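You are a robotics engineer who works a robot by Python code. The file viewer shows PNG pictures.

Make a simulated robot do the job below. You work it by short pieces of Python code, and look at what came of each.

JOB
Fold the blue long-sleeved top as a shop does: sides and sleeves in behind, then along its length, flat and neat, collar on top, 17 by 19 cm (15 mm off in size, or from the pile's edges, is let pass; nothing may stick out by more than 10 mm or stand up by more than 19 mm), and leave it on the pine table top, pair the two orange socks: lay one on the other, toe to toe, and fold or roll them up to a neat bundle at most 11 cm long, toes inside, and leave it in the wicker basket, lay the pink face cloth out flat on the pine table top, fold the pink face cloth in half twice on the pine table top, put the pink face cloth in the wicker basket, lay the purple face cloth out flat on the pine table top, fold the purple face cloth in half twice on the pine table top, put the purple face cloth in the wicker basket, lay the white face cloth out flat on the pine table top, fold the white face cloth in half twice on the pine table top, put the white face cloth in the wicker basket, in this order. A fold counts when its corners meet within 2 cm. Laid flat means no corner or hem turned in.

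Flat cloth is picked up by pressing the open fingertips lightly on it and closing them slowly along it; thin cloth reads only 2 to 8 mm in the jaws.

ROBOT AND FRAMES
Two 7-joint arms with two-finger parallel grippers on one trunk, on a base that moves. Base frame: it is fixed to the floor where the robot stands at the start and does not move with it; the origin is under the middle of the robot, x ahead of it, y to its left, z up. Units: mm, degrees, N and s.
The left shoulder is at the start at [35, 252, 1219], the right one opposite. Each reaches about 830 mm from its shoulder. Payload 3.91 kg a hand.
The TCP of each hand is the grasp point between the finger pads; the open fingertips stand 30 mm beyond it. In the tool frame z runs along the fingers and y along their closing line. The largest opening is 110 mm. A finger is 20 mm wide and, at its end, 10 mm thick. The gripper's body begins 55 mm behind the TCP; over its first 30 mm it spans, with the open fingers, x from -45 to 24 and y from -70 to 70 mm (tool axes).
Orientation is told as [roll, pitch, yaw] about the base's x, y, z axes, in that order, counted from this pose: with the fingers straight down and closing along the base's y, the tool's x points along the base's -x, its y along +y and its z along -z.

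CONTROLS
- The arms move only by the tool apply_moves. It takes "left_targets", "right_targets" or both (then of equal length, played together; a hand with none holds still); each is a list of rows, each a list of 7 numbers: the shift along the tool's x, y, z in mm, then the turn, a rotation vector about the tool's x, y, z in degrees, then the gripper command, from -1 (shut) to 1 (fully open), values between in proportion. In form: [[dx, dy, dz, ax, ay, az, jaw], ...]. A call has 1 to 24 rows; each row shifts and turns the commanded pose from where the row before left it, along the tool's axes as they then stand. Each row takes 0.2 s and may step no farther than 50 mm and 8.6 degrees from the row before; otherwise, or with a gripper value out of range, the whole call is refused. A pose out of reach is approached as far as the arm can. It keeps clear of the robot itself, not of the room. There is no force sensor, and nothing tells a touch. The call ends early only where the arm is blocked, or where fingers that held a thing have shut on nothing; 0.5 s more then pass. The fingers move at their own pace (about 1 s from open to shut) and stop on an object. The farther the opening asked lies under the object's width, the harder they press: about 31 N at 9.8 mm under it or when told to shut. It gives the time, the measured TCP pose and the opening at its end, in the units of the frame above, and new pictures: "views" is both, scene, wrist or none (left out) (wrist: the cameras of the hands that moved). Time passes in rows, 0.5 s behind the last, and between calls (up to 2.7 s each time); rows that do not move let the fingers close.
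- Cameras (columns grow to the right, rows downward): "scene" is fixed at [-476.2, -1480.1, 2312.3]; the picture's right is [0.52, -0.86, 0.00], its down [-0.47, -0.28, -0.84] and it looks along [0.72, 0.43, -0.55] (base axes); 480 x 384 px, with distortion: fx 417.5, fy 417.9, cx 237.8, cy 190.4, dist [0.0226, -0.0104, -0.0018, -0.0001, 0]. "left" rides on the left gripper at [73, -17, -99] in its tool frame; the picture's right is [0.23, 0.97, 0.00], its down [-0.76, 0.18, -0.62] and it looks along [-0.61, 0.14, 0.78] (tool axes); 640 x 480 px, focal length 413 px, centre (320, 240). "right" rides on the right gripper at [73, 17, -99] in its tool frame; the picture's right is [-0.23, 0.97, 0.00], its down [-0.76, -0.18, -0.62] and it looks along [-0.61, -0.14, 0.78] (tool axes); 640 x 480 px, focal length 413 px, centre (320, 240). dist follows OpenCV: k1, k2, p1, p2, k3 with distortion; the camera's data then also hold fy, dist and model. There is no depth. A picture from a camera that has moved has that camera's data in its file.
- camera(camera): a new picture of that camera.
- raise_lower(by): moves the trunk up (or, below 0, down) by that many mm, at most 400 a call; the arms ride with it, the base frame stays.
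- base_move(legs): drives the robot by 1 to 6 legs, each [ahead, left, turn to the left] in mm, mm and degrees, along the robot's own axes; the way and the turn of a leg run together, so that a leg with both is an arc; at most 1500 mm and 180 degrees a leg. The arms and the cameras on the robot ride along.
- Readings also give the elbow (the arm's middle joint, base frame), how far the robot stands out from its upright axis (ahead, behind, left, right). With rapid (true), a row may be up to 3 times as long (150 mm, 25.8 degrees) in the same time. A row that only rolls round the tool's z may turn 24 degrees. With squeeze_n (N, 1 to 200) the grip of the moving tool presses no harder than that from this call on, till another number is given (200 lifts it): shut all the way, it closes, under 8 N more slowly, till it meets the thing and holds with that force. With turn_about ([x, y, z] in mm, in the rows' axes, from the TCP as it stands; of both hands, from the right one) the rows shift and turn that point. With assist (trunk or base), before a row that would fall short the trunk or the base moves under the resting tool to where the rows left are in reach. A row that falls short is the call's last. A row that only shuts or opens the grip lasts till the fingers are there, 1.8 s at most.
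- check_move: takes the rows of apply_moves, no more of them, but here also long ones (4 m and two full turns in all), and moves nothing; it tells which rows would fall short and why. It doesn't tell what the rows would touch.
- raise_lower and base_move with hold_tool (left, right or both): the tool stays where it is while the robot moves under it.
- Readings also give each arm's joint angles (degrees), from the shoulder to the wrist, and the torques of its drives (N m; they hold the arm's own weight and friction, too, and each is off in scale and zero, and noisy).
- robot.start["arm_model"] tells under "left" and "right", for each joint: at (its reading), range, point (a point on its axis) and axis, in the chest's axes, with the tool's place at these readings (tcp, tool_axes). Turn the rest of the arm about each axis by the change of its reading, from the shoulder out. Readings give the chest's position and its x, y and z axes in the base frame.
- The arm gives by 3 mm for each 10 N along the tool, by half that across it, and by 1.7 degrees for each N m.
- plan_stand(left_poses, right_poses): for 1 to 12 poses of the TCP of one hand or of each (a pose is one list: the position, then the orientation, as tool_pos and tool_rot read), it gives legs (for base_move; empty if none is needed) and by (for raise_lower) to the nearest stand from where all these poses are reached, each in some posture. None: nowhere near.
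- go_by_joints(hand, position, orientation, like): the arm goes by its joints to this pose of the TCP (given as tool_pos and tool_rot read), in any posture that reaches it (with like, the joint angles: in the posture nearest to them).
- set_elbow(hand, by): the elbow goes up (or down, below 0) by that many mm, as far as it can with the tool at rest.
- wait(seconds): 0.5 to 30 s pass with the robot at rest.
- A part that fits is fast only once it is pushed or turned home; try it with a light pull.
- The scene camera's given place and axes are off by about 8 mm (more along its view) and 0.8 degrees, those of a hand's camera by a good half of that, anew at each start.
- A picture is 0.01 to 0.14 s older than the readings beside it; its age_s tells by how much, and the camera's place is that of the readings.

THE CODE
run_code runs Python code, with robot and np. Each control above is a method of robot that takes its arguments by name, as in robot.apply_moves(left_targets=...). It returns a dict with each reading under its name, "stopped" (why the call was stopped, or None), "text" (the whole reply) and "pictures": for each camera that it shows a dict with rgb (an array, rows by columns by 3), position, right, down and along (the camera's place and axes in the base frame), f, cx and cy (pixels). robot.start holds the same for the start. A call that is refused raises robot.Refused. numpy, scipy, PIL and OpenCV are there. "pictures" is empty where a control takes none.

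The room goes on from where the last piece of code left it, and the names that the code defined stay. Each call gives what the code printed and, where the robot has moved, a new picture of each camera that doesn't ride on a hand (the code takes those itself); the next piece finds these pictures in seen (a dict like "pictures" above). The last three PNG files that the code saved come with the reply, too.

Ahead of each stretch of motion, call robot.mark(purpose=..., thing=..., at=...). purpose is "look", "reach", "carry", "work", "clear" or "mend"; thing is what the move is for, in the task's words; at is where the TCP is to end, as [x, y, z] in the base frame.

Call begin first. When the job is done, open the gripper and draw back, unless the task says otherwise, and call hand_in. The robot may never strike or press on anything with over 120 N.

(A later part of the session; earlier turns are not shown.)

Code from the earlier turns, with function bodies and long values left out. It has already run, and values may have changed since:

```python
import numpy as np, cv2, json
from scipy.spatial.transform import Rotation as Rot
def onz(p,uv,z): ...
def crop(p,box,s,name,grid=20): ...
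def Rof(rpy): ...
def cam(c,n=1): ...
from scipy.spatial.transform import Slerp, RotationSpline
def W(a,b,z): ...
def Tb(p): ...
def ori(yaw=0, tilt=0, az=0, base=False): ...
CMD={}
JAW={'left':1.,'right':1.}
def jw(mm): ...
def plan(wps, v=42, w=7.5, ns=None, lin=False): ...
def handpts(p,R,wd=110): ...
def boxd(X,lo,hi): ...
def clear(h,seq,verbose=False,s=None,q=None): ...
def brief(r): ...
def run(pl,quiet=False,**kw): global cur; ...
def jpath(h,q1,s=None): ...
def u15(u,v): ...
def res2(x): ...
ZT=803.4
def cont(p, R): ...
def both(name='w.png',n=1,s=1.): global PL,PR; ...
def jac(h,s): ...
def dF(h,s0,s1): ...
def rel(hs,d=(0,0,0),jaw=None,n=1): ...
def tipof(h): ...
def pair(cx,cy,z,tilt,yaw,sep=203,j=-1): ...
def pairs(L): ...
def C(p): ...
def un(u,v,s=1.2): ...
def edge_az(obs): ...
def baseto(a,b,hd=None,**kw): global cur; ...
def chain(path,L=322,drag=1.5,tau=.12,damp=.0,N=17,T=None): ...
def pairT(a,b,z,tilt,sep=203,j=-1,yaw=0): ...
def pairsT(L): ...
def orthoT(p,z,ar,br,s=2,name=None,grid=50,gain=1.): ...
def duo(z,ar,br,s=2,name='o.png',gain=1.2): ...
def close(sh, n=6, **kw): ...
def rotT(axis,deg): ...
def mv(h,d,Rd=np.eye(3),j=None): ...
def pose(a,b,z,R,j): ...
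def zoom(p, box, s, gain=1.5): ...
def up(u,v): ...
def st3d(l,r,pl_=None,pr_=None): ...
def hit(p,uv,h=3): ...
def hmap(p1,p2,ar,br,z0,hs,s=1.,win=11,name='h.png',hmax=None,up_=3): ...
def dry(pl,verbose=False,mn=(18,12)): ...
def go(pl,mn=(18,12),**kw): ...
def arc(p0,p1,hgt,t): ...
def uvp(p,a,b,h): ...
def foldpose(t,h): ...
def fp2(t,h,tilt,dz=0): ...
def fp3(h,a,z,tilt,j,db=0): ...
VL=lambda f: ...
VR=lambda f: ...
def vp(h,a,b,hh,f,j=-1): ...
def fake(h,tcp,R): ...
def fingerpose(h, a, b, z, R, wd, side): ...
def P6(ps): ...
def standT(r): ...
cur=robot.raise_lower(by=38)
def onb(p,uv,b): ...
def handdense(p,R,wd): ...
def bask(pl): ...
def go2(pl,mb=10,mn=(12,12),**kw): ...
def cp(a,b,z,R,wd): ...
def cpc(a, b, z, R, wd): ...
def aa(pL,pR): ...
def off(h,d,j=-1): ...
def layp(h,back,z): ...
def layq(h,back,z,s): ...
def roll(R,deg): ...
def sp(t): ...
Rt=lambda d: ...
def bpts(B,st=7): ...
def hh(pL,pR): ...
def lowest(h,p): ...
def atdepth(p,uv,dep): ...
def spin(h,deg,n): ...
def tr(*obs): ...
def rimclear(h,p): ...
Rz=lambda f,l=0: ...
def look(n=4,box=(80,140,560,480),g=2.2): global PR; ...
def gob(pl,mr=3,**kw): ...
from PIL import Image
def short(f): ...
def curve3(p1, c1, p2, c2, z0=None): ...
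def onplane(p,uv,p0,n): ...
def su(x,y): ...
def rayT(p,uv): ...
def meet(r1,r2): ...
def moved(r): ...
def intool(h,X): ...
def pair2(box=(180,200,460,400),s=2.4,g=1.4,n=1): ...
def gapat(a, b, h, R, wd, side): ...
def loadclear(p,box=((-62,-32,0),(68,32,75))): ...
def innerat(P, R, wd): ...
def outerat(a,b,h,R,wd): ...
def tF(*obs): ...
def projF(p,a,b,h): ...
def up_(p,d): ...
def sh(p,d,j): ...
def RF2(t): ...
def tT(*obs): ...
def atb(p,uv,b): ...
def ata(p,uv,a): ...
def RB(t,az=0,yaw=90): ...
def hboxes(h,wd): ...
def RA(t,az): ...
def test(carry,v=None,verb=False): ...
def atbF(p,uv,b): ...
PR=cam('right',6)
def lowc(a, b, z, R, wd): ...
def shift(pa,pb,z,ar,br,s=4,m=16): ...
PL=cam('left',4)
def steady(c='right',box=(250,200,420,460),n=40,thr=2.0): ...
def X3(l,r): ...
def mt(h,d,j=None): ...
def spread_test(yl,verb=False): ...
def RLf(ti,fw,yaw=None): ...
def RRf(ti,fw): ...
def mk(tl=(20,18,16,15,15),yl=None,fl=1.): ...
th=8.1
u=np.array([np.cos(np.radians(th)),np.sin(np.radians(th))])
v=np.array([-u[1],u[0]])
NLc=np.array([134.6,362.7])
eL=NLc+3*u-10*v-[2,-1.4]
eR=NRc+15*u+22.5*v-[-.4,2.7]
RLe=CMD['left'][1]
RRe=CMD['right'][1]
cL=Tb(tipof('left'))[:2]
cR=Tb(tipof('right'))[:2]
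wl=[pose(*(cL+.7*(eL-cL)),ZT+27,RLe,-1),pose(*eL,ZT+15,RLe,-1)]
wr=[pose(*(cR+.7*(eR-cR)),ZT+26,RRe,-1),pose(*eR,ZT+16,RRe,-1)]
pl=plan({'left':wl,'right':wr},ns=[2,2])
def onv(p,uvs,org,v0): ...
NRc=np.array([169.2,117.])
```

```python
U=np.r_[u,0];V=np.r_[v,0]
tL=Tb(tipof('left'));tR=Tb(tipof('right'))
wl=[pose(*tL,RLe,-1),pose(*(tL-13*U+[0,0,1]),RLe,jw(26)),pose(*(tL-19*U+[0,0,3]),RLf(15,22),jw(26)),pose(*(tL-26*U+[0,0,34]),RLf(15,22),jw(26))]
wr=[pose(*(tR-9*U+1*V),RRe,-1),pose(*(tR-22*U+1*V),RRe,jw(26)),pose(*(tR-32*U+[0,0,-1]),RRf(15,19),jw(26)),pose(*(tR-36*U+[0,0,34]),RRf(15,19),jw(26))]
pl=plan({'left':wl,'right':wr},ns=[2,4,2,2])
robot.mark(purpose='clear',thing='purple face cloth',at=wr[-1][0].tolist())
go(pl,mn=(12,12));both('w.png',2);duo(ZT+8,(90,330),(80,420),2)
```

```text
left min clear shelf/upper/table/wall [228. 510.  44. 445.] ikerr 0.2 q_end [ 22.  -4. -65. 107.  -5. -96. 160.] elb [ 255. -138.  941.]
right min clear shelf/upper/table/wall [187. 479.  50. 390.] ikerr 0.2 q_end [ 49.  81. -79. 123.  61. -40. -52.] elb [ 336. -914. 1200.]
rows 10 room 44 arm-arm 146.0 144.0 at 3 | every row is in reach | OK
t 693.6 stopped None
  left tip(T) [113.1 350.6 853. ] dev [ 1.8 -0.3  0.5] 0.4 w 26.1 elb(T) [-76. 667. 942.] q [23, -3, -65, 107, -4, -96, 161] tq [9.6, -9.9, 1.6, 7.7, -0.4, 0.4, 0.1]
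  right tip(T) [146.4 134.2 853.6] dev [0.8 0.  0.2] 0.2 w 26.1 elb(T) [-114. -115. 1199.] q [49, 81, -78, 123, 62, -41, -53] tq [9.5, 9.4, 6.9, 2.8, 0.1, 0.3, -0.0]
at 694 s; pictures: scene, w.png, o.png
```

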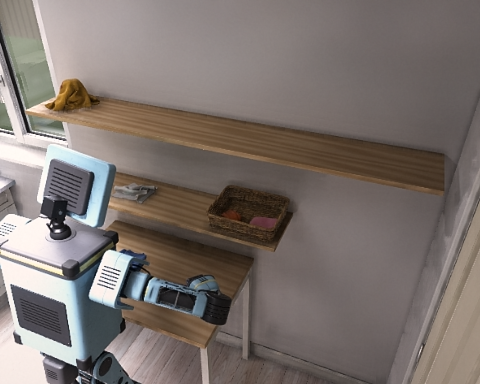

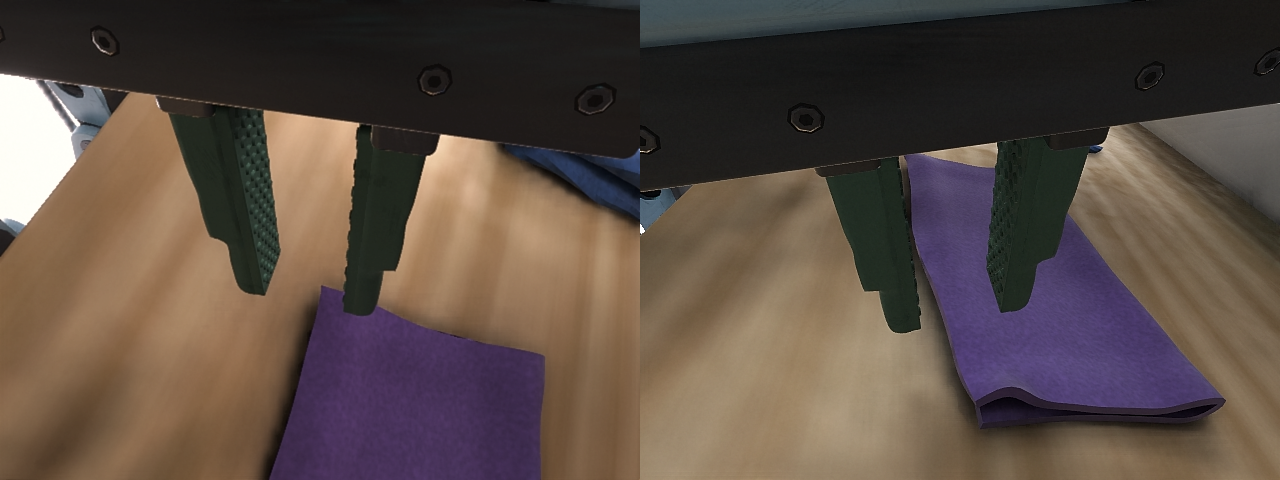

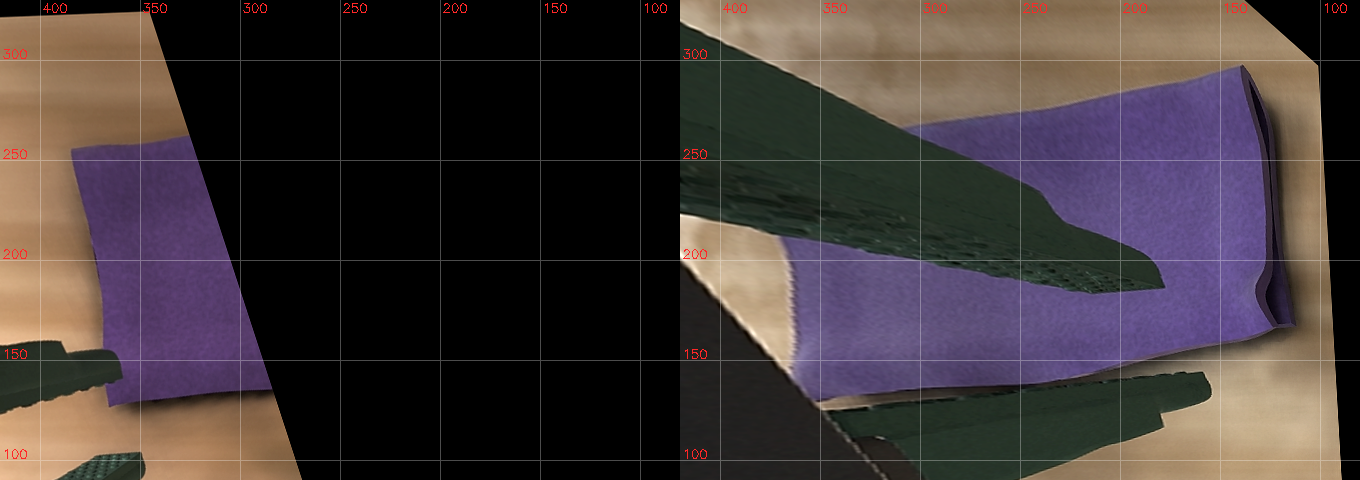

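```python
hemR=np.array([229.,125.5])
Rp=ori(th,6.5,th+90)
g2=hemR+5*v
pR=cpc(*g2,ZT-0.5,Rp,42);hR=up_(pR,(0,0,26))
Rm=Slerp([0,1],Rot.from_matrix([CMD['right'][1],Rp]))(0.55).as_matrix()
wr=[pose(192,130,ZT+58,Rm,jw(36)),hR]
RLv=ori(-30,14,-35)
Rm=Slerp([0,1],Rot.from_matrix([CMD['left'][1],RLv]))(0.5).as_matrix()
wl=[pose(70,450,ZT+110,Rm,jw(32)),pose(20,525,ZT+135,RLv,jw(32))]
pl=plan({'left':wl,'right':wr},w=8.2)
dry(pl,True,mn=(12,12))
```

```text
[ 99. 357. 879.] [228. 510.  88. 460.   0.] [ 23.  -3. -66. 107.  -4. -96. 161.] [-76. 667. 942.]
[ 95. 371. 889.] [228. 510.  92. 460.   0.] [ 26.   0. -68. 112.   1. -98. 157.] [-58. 687. 946.]
[ 91. 385. 899.] [221. 510.  92. 459.   0.] [  29.    4.  -69.  115.    5. -100.  152.] [-43. 705. 951.]
[ 86. 398. 907.] [215. 504.  94. 460.   0.] [  31.    6.  -70.  119.    9. -101.  147.] [-31. 720. 957.]
[ 82. 411. 916.] [212. 497.  99. 462.   0.] [  33.    9.  -71.  122.   13. -102.  142.] [-20. 735. 963.]
[ 77. 423. 923.] [211. 491. 104. 465.   0.] [  36.   11.  -72.  125.   16. -103.  137.] [-10. 748. 970.]
[ 72. 435. 930.] [212. 485. 112. 470.   0.] [  38.   13.  -73.  128.   20. -104.  132.] [ -0. 761. 977.]
[ 67. 446. 936.] [215. 480. 120. 477.   0.] [  40.   15.  -74.  130.   23. -104.  126.] [  9. 773. 986.]
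[ 62. 457. 941.] [221. 477. 129. 485.   0.] [  42.   17.  -75.  133.   26. -105.  121.] [ 18. 784. 994.]
[ 56. 467. 946.] [228. 474. 138. 495.   0.] [  44.   19.  -76.  135.   29. -105.  116.] [  26.  794. 1003.]
[ 51. 477. 950.] [237. 471. 147. 506.   0.] [  46.   21.  -77.  137.   32. -105.  111.] [  33.  803. 1012.]
[ 45. 487. 954.] [234. 469. 156. 501.   0.] [  49.   22.  -79.  139.   34. -105.  105.] [  40.  811. 1022.]
[ 39. 496. 958.] [225. 467. 166. 494.   0.] [  51.   24.  -80.  140.   37. -105.  100.] [  47.  818. 1031.]
[ 33. 505. 961.] [216. 467. 175. 488.   0.] [  53.   25.  -81.  142.   39. -105.   95.] [  53.  825. 1040.]
[ 27. 514. 964.] [207. 467. 184. 482.   0.] [  55.   26.  -83.  144.   40. -106.   89.] [  59.  830. 1049.]
[ 21. 522. 966.] [199. 468. 193. 476.   9.] [  57.   27.  -85.  144.   42. -106.   84.] [  65.  834. 1059.]
[ 14. 529. 968.] [190. 467. 203. 470.  20.] [  60.   27.  -88.  144.   43. -105.   79.] [  71.  837. 1068.]
left min clear shelf/upper/table/wall [190. 467.  88. 459.] ikerr 20.2 q_end [  60.   27.  -88.  144.   43. -105.   79.] elb [ 381.   55. 1068.]
[137. 125. 881.] [187. 478.  99. 410.   0.] [ 49.  81. -78. 123.  62. -40. -52.] [-115. -116. 1200.]
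[144. 125. 884.] [176. 473. 105. 404.   0.] [ 49.  80. -77. 123.  61. -43. -45.] [-111. -114. 1197.]
[151. 125. 886.] [165. 468. 110. 399.   0.] [ 50.  78. -76. 122.  61. -47. -38.] [-105. -112. 1193.]
[157. 125. 888.] [155. 463. 115. 387.   0.] [ 51.  77. -75. 122.  61. -50. -32.] [ -99. -110. 1189.]
[163. 126. 889.] [147. 458. 120. 376.   0.] [ 51.  76. -75. 121.  62. -53. -25.] [ -93. -107. 1184.]
[170. 126. 890.] [141. 454. 124. 366.   0.] [ 52.  74. -74. 120.  62. -55. -19.] [ -86. -104. 1180.]
[176. 126. 891.] [135. 450. 127. 357.   0.] [ 53.  73. -73. 118.  63. -58. -14.] [ -79. -101. 1175.]
[182. 126. 891.] [125. 446. 131. 350.   0.] [ 53.  71. -73. 117.  64. -61.  -8.] [ -72.  -98. 1170.]
[187. 126. 891.] [115. 442. 134. 343.   0.] [ 54.  70. -72. 115.  65. -63.  -2.] [ -65.  -94. 1166.]
[193. 126. 890.] [106. 439. 136. 337.   0.] [ 54.  68. -72. 114.  66. -65.   2.] [ -59.  -90. 1162.]
[198. 126. 889.] [ 98. 438. 134. 332.   0.] [ 55.  67. -71. 112.  67. -67.   6.] [ -52.  -87. 1158.]
[204. 126. 886.] [ 90. 437. 131. 328.   0.] [ 55.  65. -71. 110.  68. -69.  10.] [ -46.  -82. 1154.]
[209. 126. 882.] [ 83. 436. 127. 325.   0.] [ 55.  64. -70. 108.  69. -70.  14.] [ -40.  -78. 1149.]
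[214. 127. 878.] [ 76. 437. 122. 322.   0.] [ 55.  62. -70. 105.  70. -71.  18.] [ -34.  -73. 1145.]
[219. 127. 873.] [ 71. 438. 117. 321.   0.] [ 55.  61. -70. 103.  70. -72.  22.] [ -28.  -68. 1140.]
[224. 127. 868.] [ 67. 440. 111. 319.   0.] [ 55.  59. -70. 100.  71. -73.  25.] [ -23.  -63. 1135.]
[229. 127. 862.] [ 64. 443. 105. 318.   0.] [ 55.  58. -69.  97.  72. -74.  29.] [ -17.  -58. 1131.]
right min clear shelf/upper/table/wall [ 64. 436.  99. 318.] ikerr 0.3 q_end [ 55.  58. -69.  97.  72. -74.  29.] elb [ 424. -843. 1131.]
rows 16 room 64 arm-arm 144.0 157.0 at 0 | left hand would fall short: row 15, 16 (row 15: joint 4 at its end (1 is at the shoulder); short by 9.0 mm and 6.0 degrees; no clear posture reaches the last pose from here; it does with the base 0.0 mm ahead and 100.0 to the left; it does with the tool turned by [-6.0, 14.0, -3.0] degrees about the base axes; with assist the robot looks for a place from which the rows are in reach) | NOT OK
at 694 s; pictures: scene
```

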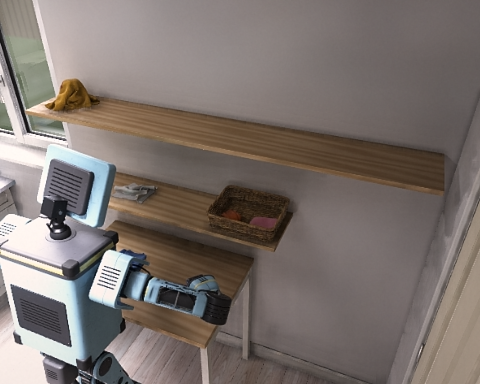

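```python
RLv=ori(-25,0,0)
Rm=Slerp([0,1],Rot.from_matrix([CMD['left'][1],RLv]))(0.5).as_matrix()
wl=[pose(85,460,ZT+95,Rm,jw(32)),pose(62,552,ZT+110,RLv,jw(32))]
pl=plan({'left':wl,'right':wr},w=8.3)
if dry(pl,mn=(12,12)):
    robot.mark(purpose='reach',thing='purple face cloth',at=hR[0].tolist())
    run(pl);both('w.png',2);duo(ZT+8,(90,330),(80,420),2)
```

```text
left min clear shelf/upper/table/wall [189. 435.  88. 448.] ikerr 0.0 q_end [  57.   30.  -77.  133.   57. -106.   69.] elb [ 367.   69. 1065.]
right min clear shelf/upper/table/wall [ 64. 436.  99. 318.] ikerr 0.0 q_end [ 55.  58. -69.  97.  72. -74.  29.] elb [ 424. -843. 1131.]
rows 15 room 64 arm-arm 144.0 159.0 at 0 | every row is in reach | OK
t 697.0 stopped None
  left tip(T) [ 63.5 552.  912.9] dev [ 1.4  0.  -0.5] 0.3 w 32.1 elb(T) [  72.  857. 1085.] q [62, 31, -82, 133, 59, -102, 72] tq [13.4, -1.0, 6.0, 4.5, 0.1, -0.1, 0.1]
  right tip(T) [229.6 130.8 832.2] dev [1.3 0.3 0. ] 0.1 w 40.2 elb(T) [ -15.  -58. 1134.] q [57, 58, -72, 97, 73, -73, 29] tq [14.7, 7.6, 8.0, 3.1, -0.0, 0.2, 0.0]
at 697 s; pictures: scene, w.png, o.png
```

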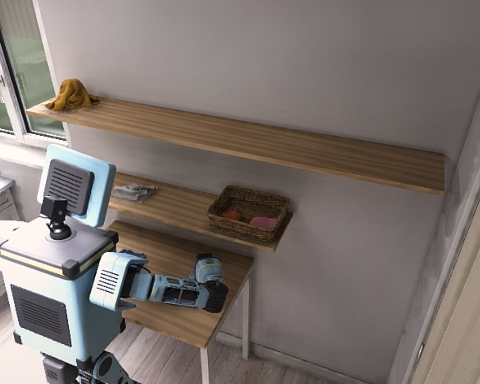

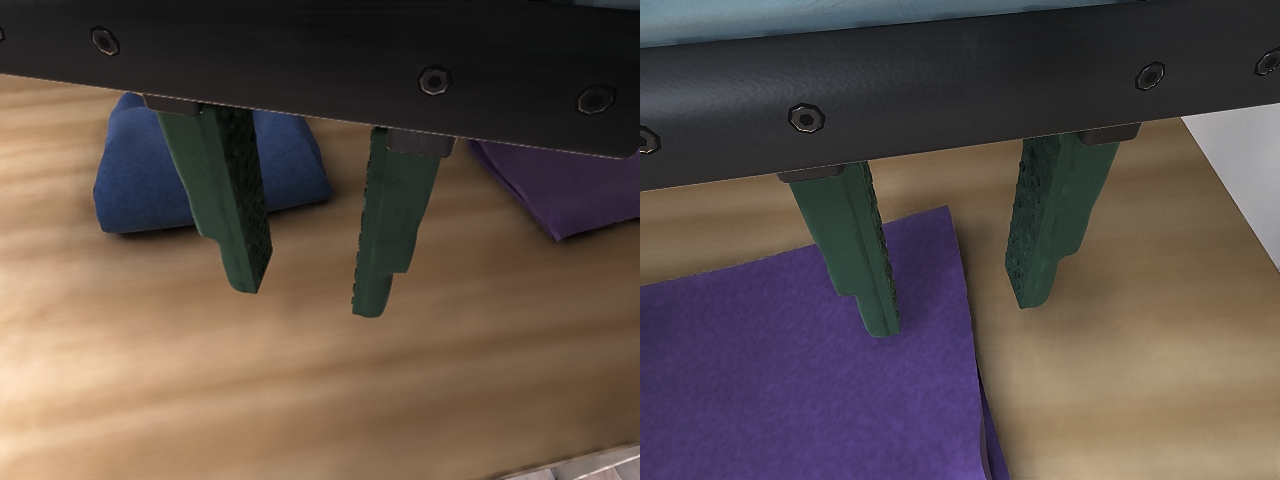

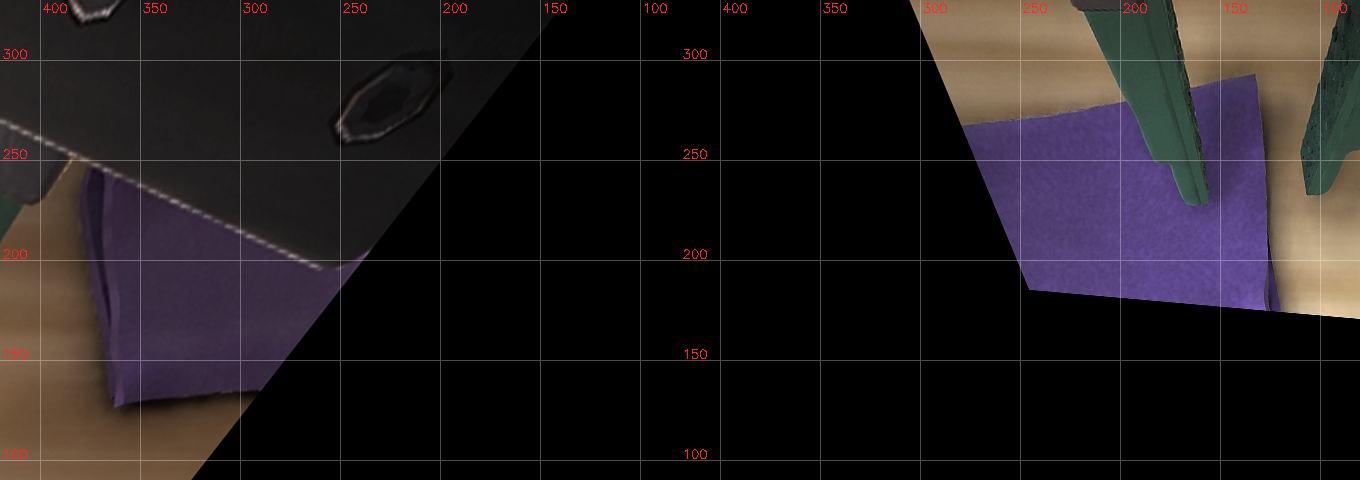

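```python
Image.fromarray(zoom(PL,(440,120,640,270),5,2.2)).save('y.png');PLf1=PL
g2=np.array([228.,132.5])
pR=cpc(*g2,ZT-0.5,Rp,40.5);pR=(pR[0],pR[1],JAW['right'])
robot.mark(purpose='reach',thing='purple face cloth',at=pR[0].tolist())
go(plan({'right':[pR]},ns=[3]),mn=(12,12))
p0=cam('right')
close({'right':16.5*V},8);both('w.png')
Image.fromarray(np.hstack([zoom(p0,(180,200,460,460),2.4,1.3),zoom(PR,(180,200,460,460),2.4,1.3)])).save('x.png')
```

```text
right min clear shelf/upper/table/wall [ 64. 441.  79. 318.] ikerr 0.1 q_end [ 55.  56. -73.  94.  71. -70.  28.] elb [ 427. -837. 1124.]
rows 3 room 71 arm-arm 315.0 315.0 at 0 | every row is in reach | OK
t 698.0 stopped None
  left tip(T) [ 63.1 551.8 913.1] dev [ 1.1 -0.1 -0.3] 0.4 w 32.1 elb(T) [  72.  857. 1084.] q [61, 31, -82, 133, 59, -102, 72] tq [13.4, -0.1, 5.5, 4.5, -0.0, 0.0, 0.0]
  right tip(T) [229.1 132.7 806. ] dev [ 1.1  0.2 -0.1] 0.3 w 40.2 elb(T) [ -14.  -52. 1123.] q [55, 56, -72, 94, 71, -70, 28] tq [14.3, 6.9, 6.8, 2.2, -0.1, 0.1, -0.1]
t 699.8 stopped None
  left tip(T) [ 62.9 551.9 912.7] dev [ 0.8 -0.  -0.7] 0.4 w 32.1 elb(T) [  72.  857. 1084.] q [61, 31, -82, 133, 59, -102, 72] tq [13.8, -0.2, 5.8, 4.8, -0.0, -0.1, 0.1]
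  right tip(T) [228.2 147.3 810.6] dev [ 2.5 -1.4  4.5] 0.3 w 5.7 elb(T) [  -9.  -47. 1120.] q [55, 55, -72, 96, 70, -72, 31] tq [11.7, 4.9, 4.2, 2.8, 0.4, 0.1, 0.1]
at 700 s; pictures: scene, y.png, w.png, x.png
```

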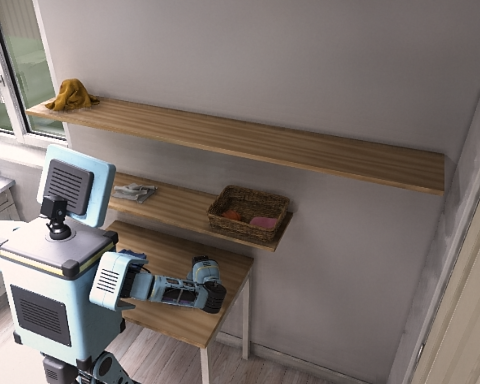

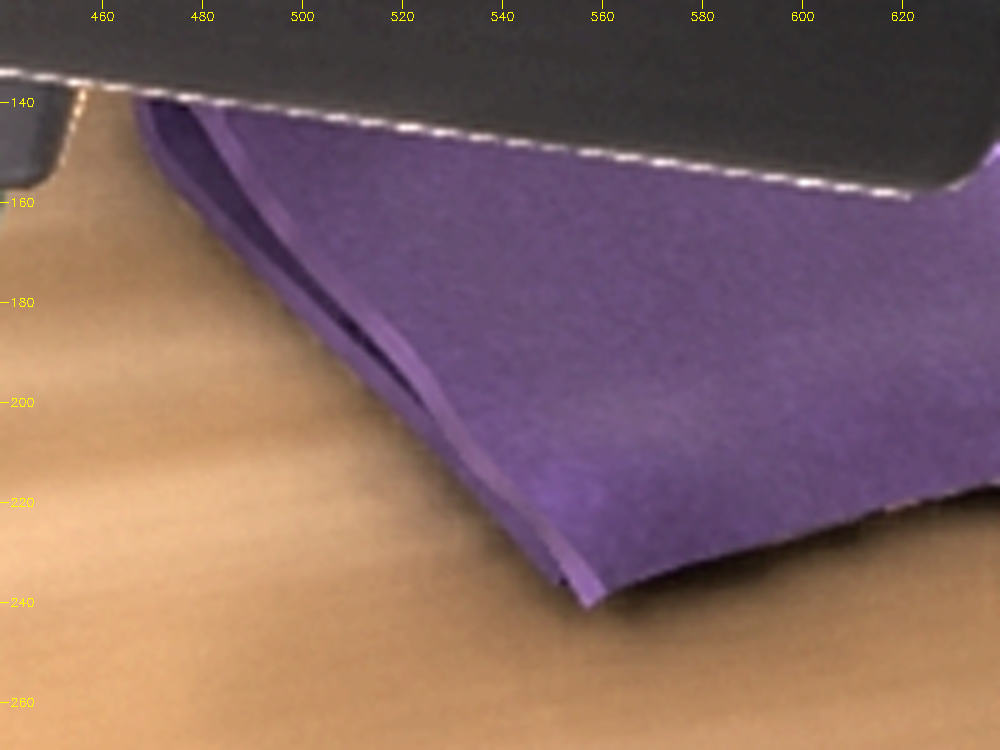

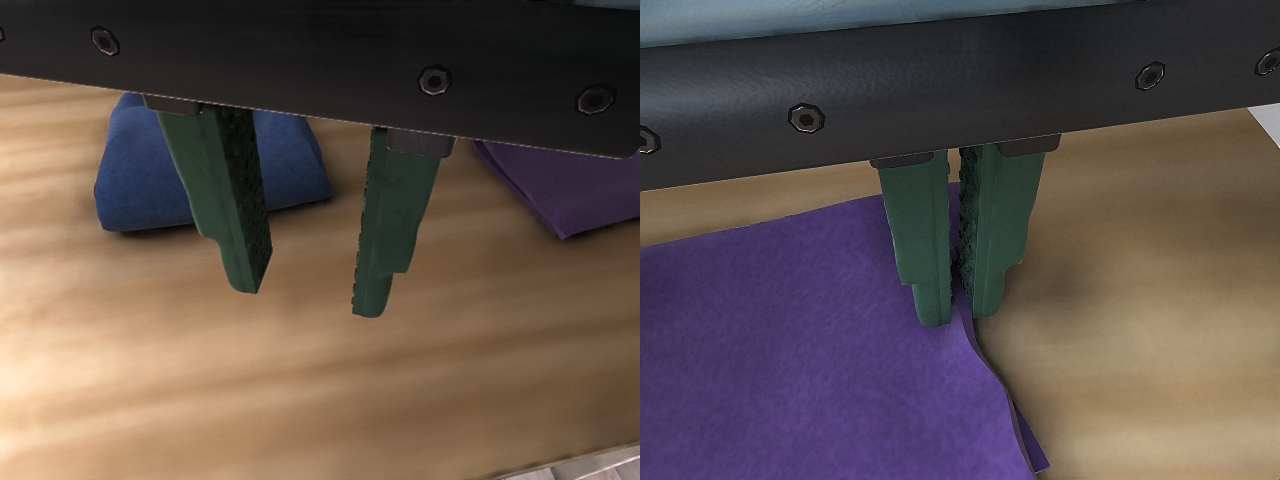

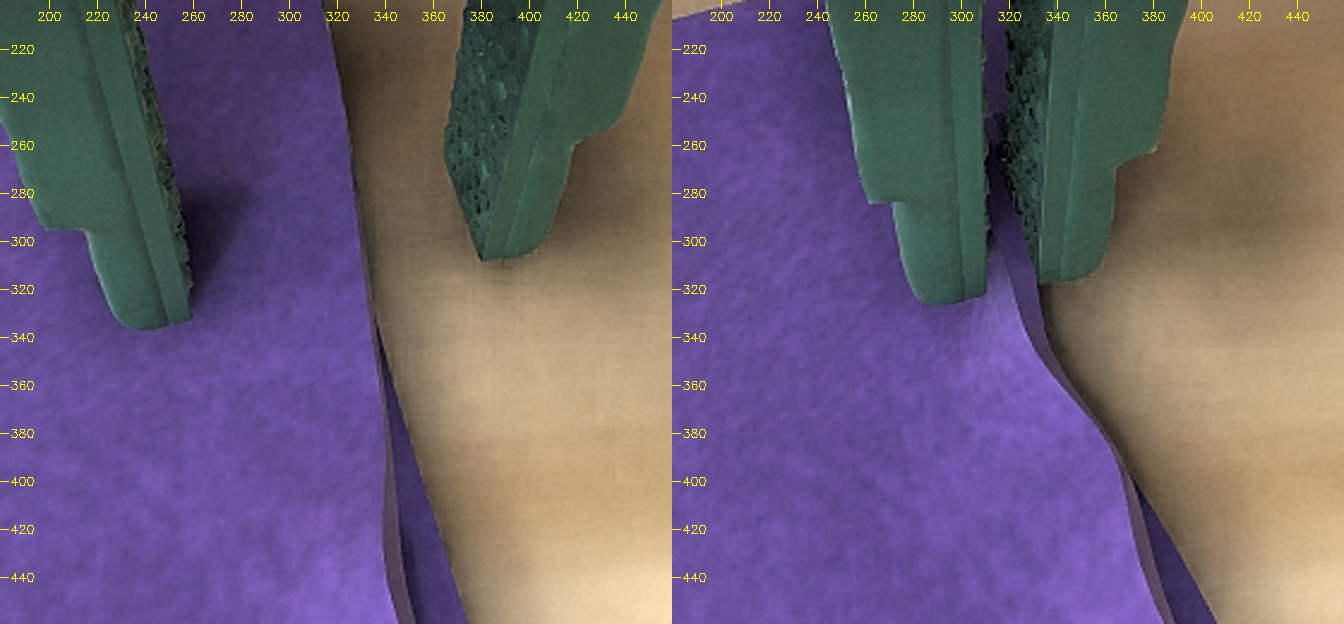

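```python
def R2f(l): return ori(th,abs(l),th+90 if l>=0 else th-90)   # l>0: fingers lean to +v
s2=Tb(tipof('right'))[:2];print(s2)
wr=[pose(*(s2+3*v),ZT+22,R2f(3),-1),pose(*(s2+18*v),ZT+46,R2f(-4),-1)]
robot.mark(purpose='work',thing='purple face cloth',at=wr[-1][0].tolist())
go(plan({'right':wr},ns=[2,2]),mn=(12,12));both('w.png',2)
Image.fromarray(zoom(PR,(180,200,480,480),3.2,1.5)).save('x.png')
```

```text
[225.68 148.84]
right min clear shelf/upper/table/wall [ 61. 431.  79. 321.] ikerr 0.0 q_end [ 60.  52. -75. 104.  62. -84.  43.] elb [ 450. -817. 1127.]
rows 4 room 61 arm-arm 300.0 254.0 at 4 | every row is in reach | OK
t 701.0 stopped None
  left tip(T) [ 63.3 551.8 913.4] dev [ 1.2 -0.2 -0. ] 0.4 w 32.1 elb(T) [  72.  857. 1084.] q [62, 31, -82, 133, 59, -102, 72] tq [13.2, -0.4, 5.7, 4.6, 0.0, 0.0, 0.1]
  right tip(T) [224.3 166.7 850.1] dev [1.  0.2 0.7] 0.4 w 4.8 elb(T) [  11.  -37. 1126.] q [60, 52, -74, 105, 61, -84, 44] tq [15.7, 5.2, 7.7, 3.0, -0.1, -0.1, -0.0]
at 701 s; pictures: scene, w.png, x.png
```

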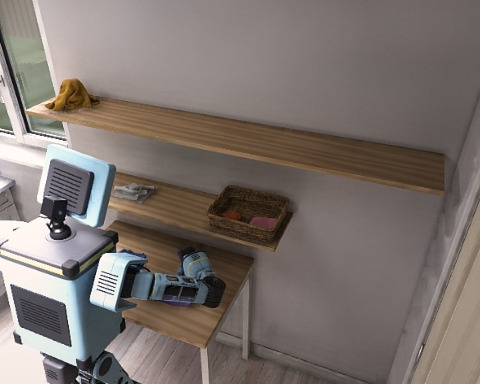

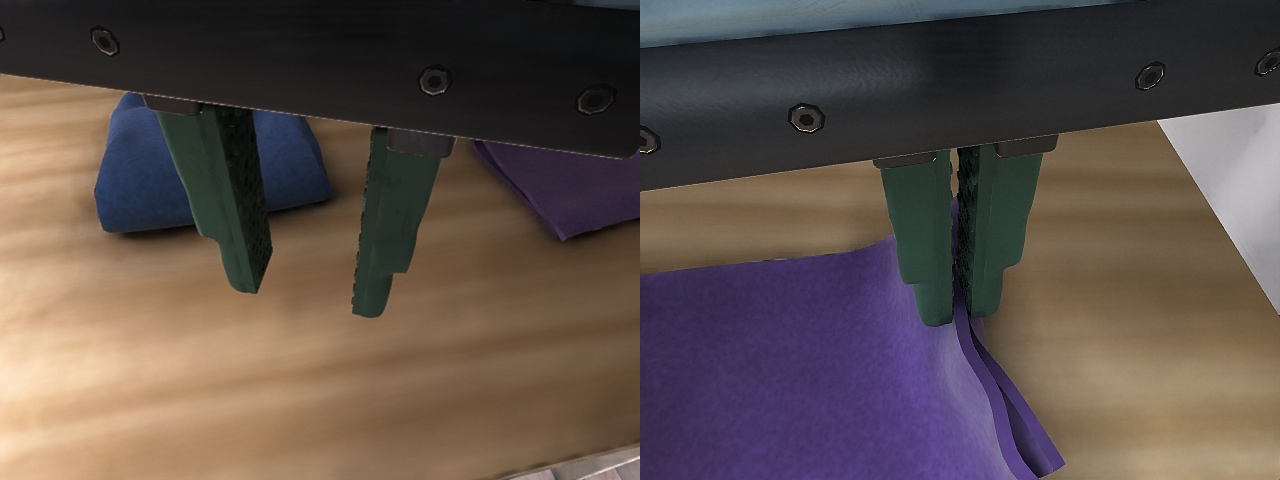

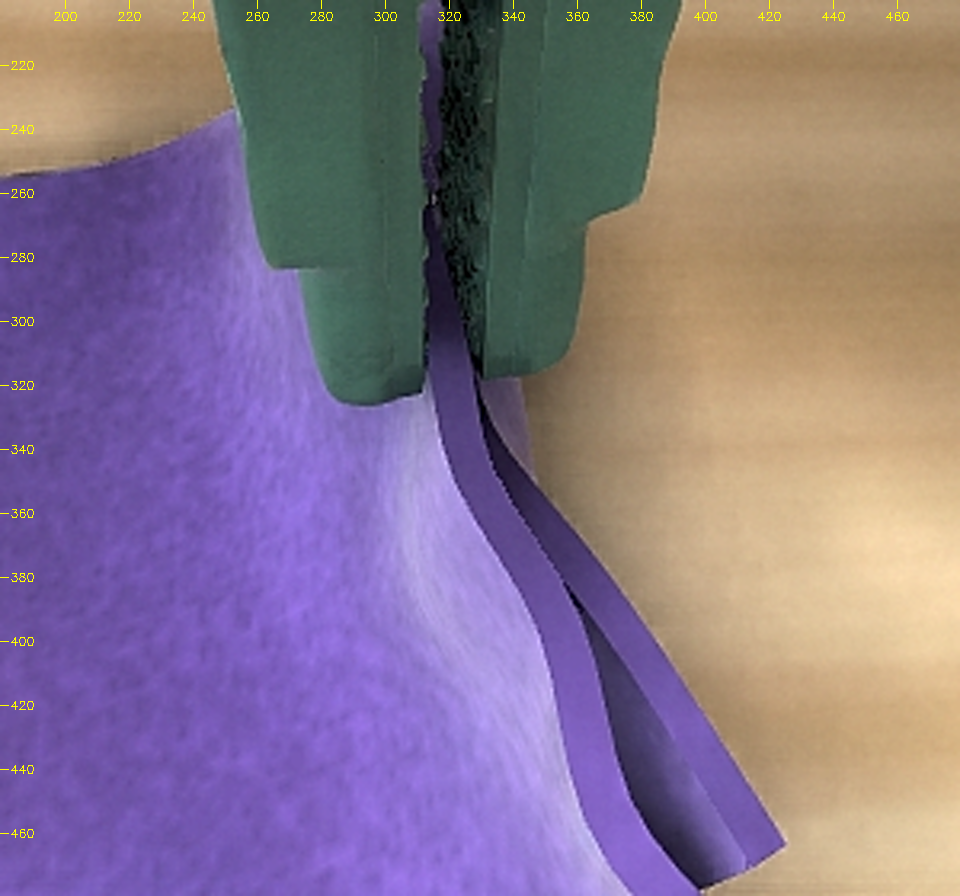

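```python
e2=np.array([190.5,367.4])
prof2=[(0.25,80,-14),(0.45,95,-22),(0.65,87,-27),(0.80,64,-28),(0.90,45,-28)]
wr=[pose(*(s2+(e2-s2)*f),ZT+h,R2f(l),-1) for f,h,l in prof2]
pl=plan({'right':wr},v=[26,26,26,24,20])
robot.mark(purpose='work',thing='purple face cloth',at=wr[-1][0].tolist())
go(pl,mn=(12,12));both('w.png',2)
Image.fromarray(np.hstack([zoom(PL,(420,100,640,300),3,2.2),zoom(PR,(160,230,520,480),2.4,1.5)])).save('x.png')
```

```text
right min clear shelf/upper/table/wall [ 58. 409.  87. 326.] ikerr 0.0 q_end [  66.   15.  -90.   95.   51. -111.   72.] elb [ 517. -618. 1087.]
rows 9 room 58 arm-arm 254.0 50.0 at 9 | every row is in reach | OK
t 703.2 stopped None
  left tip(T) [ 63.2 551.8 913.4] dev [ 1.1 -0.2 -0. ] 0.4 w 32.1 elb(T) [  72.  857. 1084.] q [62, 31, -82, 133, 59, -102, 72] tq [13.8, -0.2, 5.7, 4.7, 0.0, 0.1, 0.1]
  right tip(T) [194.4 345.9 848.2] dev [ 0.4  0.3 -0.2] 0.3 w 2.7 elb(T) [ 132.  156. 1134.] q [77, 14, -103, 94, 62, -102, 78] tq [17.6, -0.3, 7.5, 2.8, -0.2, -0.4, -0.1]
at 704 s; pictures: scene, w.png, x.png
```

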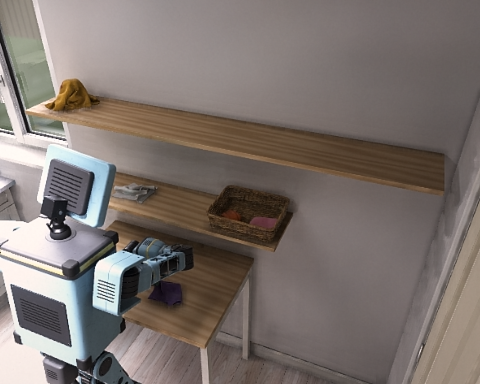

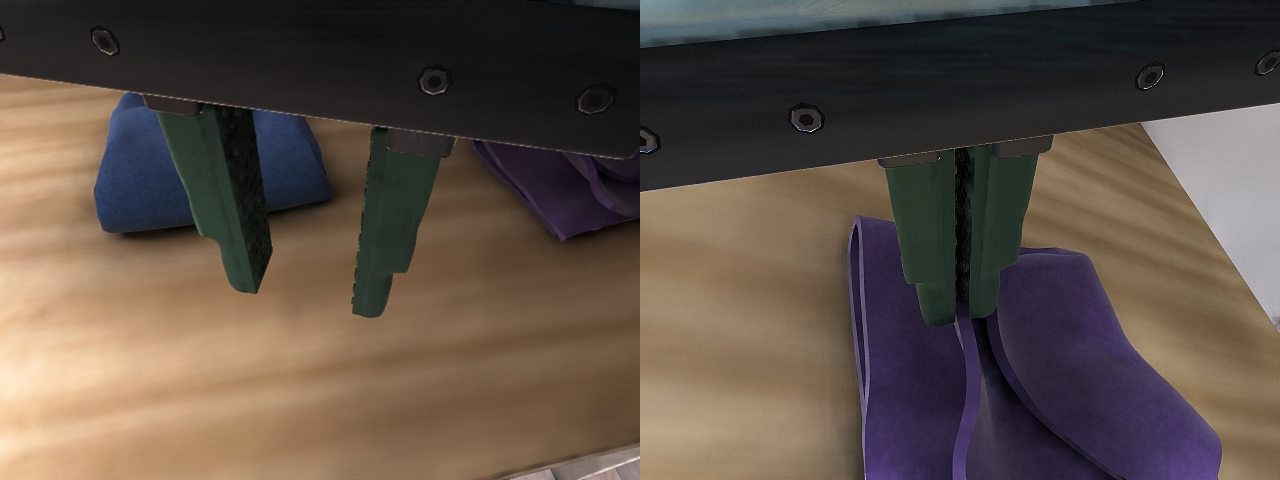

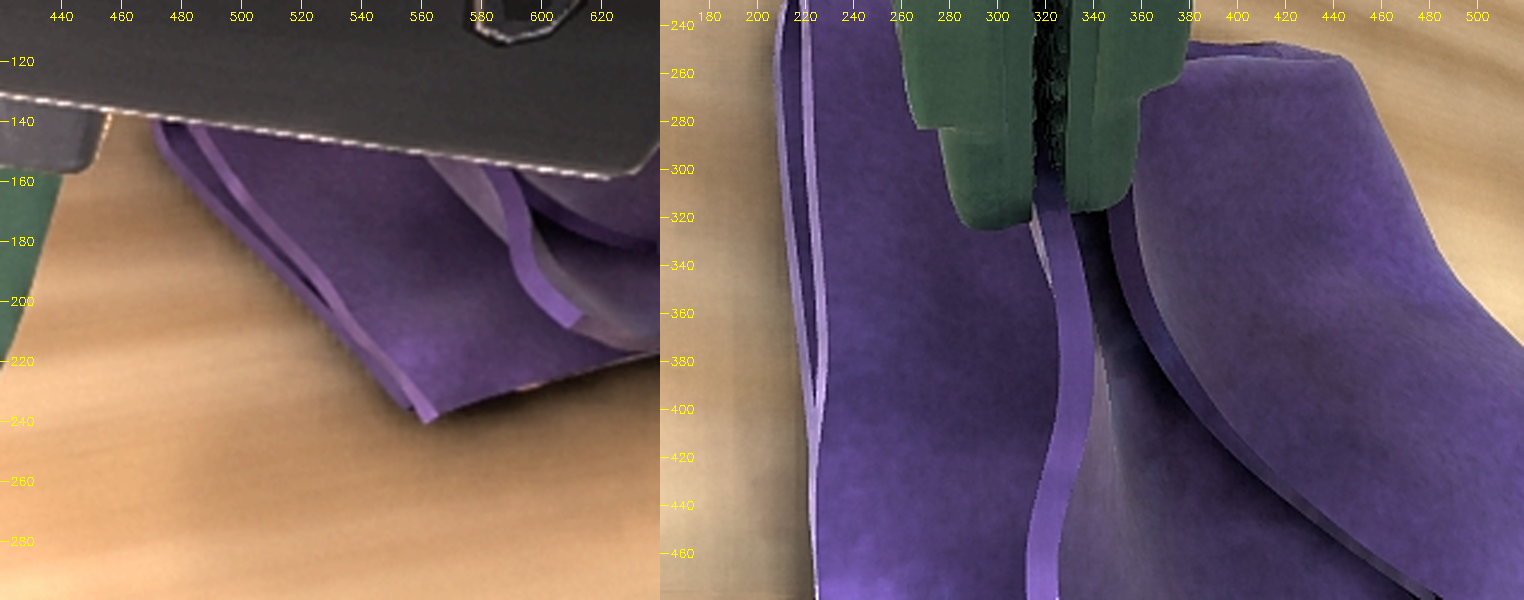

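```python
both('w.png',4);PS=cam('scene',8)
Image.fromarray(np.hstack([orthoT(PS,ZT+10,(90,320),(170,420),2.6,gain=2.2),orthoT(PR,ZT+14,(90,320),(170,420),2.6,gain=1.6)])).save('s.png')
crop({'rgb':np.clip(PS['rgb']*2.2,0,255).astype(np.uint8)},(140,270,195,315),18,'y.png',10)
Image.fromarray(zoom(PR,(190,190,640,480),3,1.8)).save('x.png')
```

```text
at 704 s; pictures: s.png, y.png, x.png
```

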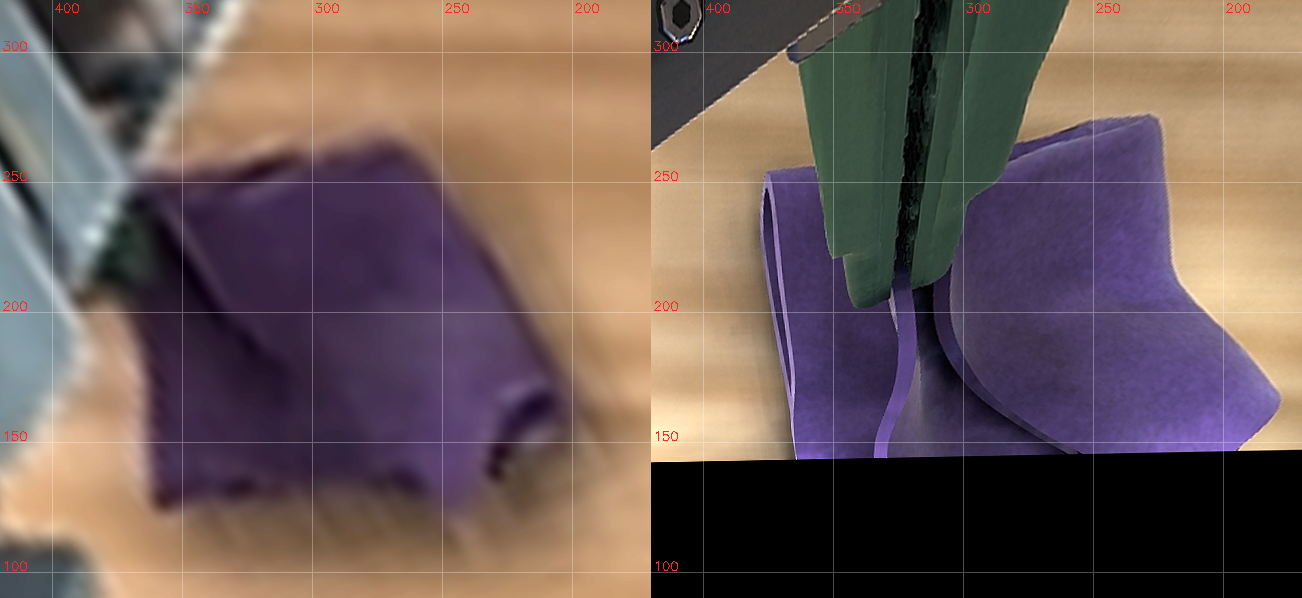

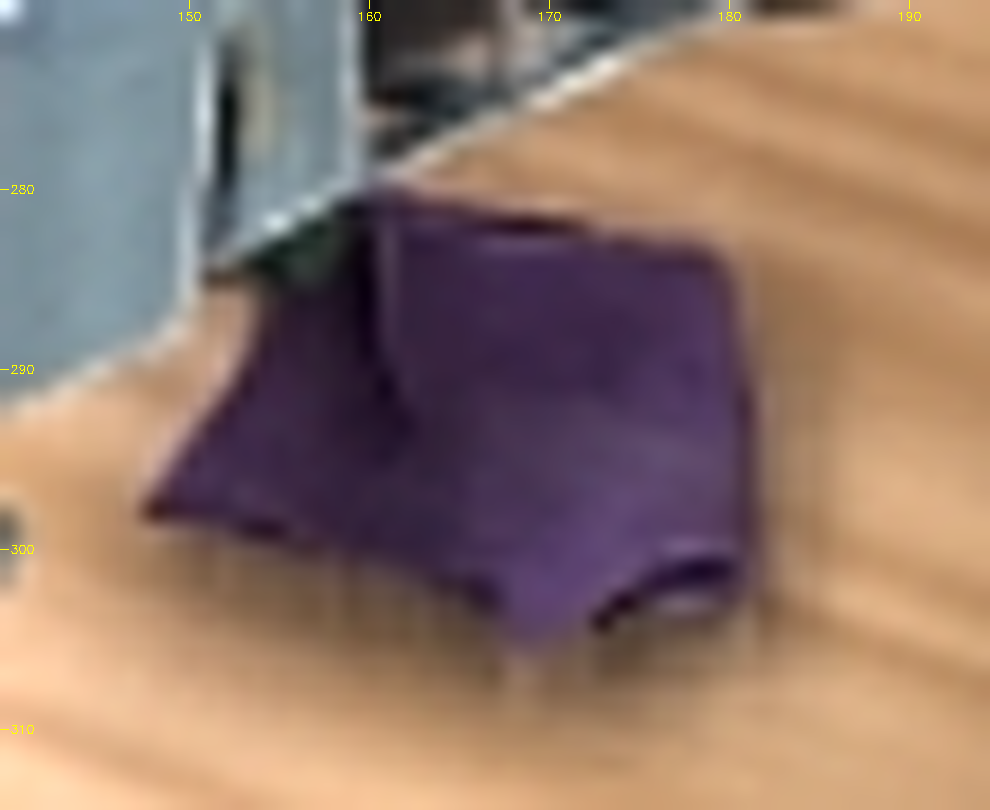

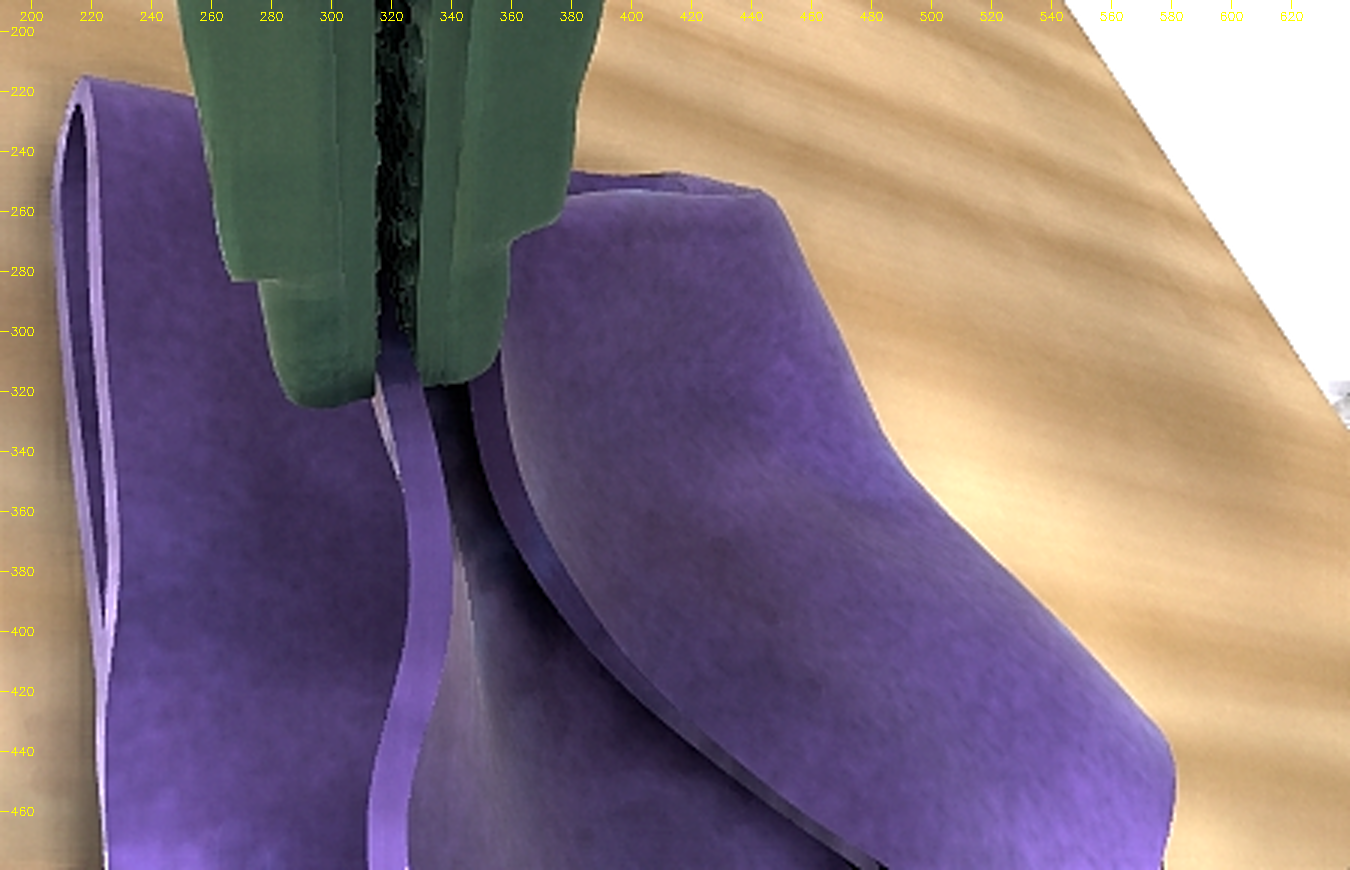

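```python
print(hit(PR,[(211,300),(222,400)],4),hit(PR,[(224,300),(228,400)],9),hit(PL,[(562,239),(555,236)],6))
e2=np.array([189.,368.])
wr=[pose(*(e2-6*v),ZT+30,R2f(-28),-1),pose(*e2,ZT+20,R2f(-28),-1)]
pl=plan({'right':wr},ns=[2,2])
robot.mark(purpose='work',thing='purple face cloth',at=wr[-1][0].tolist())
go(pl,mn=(12,12));both('w.png',2)
Image.fromarray(np.hstack([zoom(PL,(420,100,640,300),3,2.2),zoom(PR,(160,230,520,480),2.4,1.5)])).save('x.png')
```

```text
[[213.2 371.9]
 [171.4 364.1]] [[211.  367.7]
 [169.6 363.4]] [[129.5 356.5]
 [133.  359.8]]
right min clear shelf/upper/table/wall [104. 392.  62. 361.] ikerr 0.3 q_end [  74.    9. -104.   89.   60. -101.   78.] elb [ 533. -584. 1118.]
rows 4 room 62 arm-arm 50.0 45.0 at 4 | every row is in reach | OK
t 704.7 stopped None
  left tip(T) [ 63.2 551.6 913.3] dev [ 1.1 -0.4 -0.1] 0.4 w 32.1 elb(T) [  72.  857. 1084.] q [62, 31, -82, 133, 59, -102, 72] tq [13.6, -0.5, 5.8, 4.8, -0.0, -0.0, 0.1]
  right tip(T) [188.6 368.  823.5] dev [-0.3 -0.1  0.1] 0.4 w 2.7 elb(T) [ 128.  181. 1118.] q [74, 10, -104, 89, 60, -101, 78] tq [17.7, -1.1, 6.8, 3.2, -0.2, -0.5, 0.0]
at 705 s; pictures: scene, w.png, x.png
```

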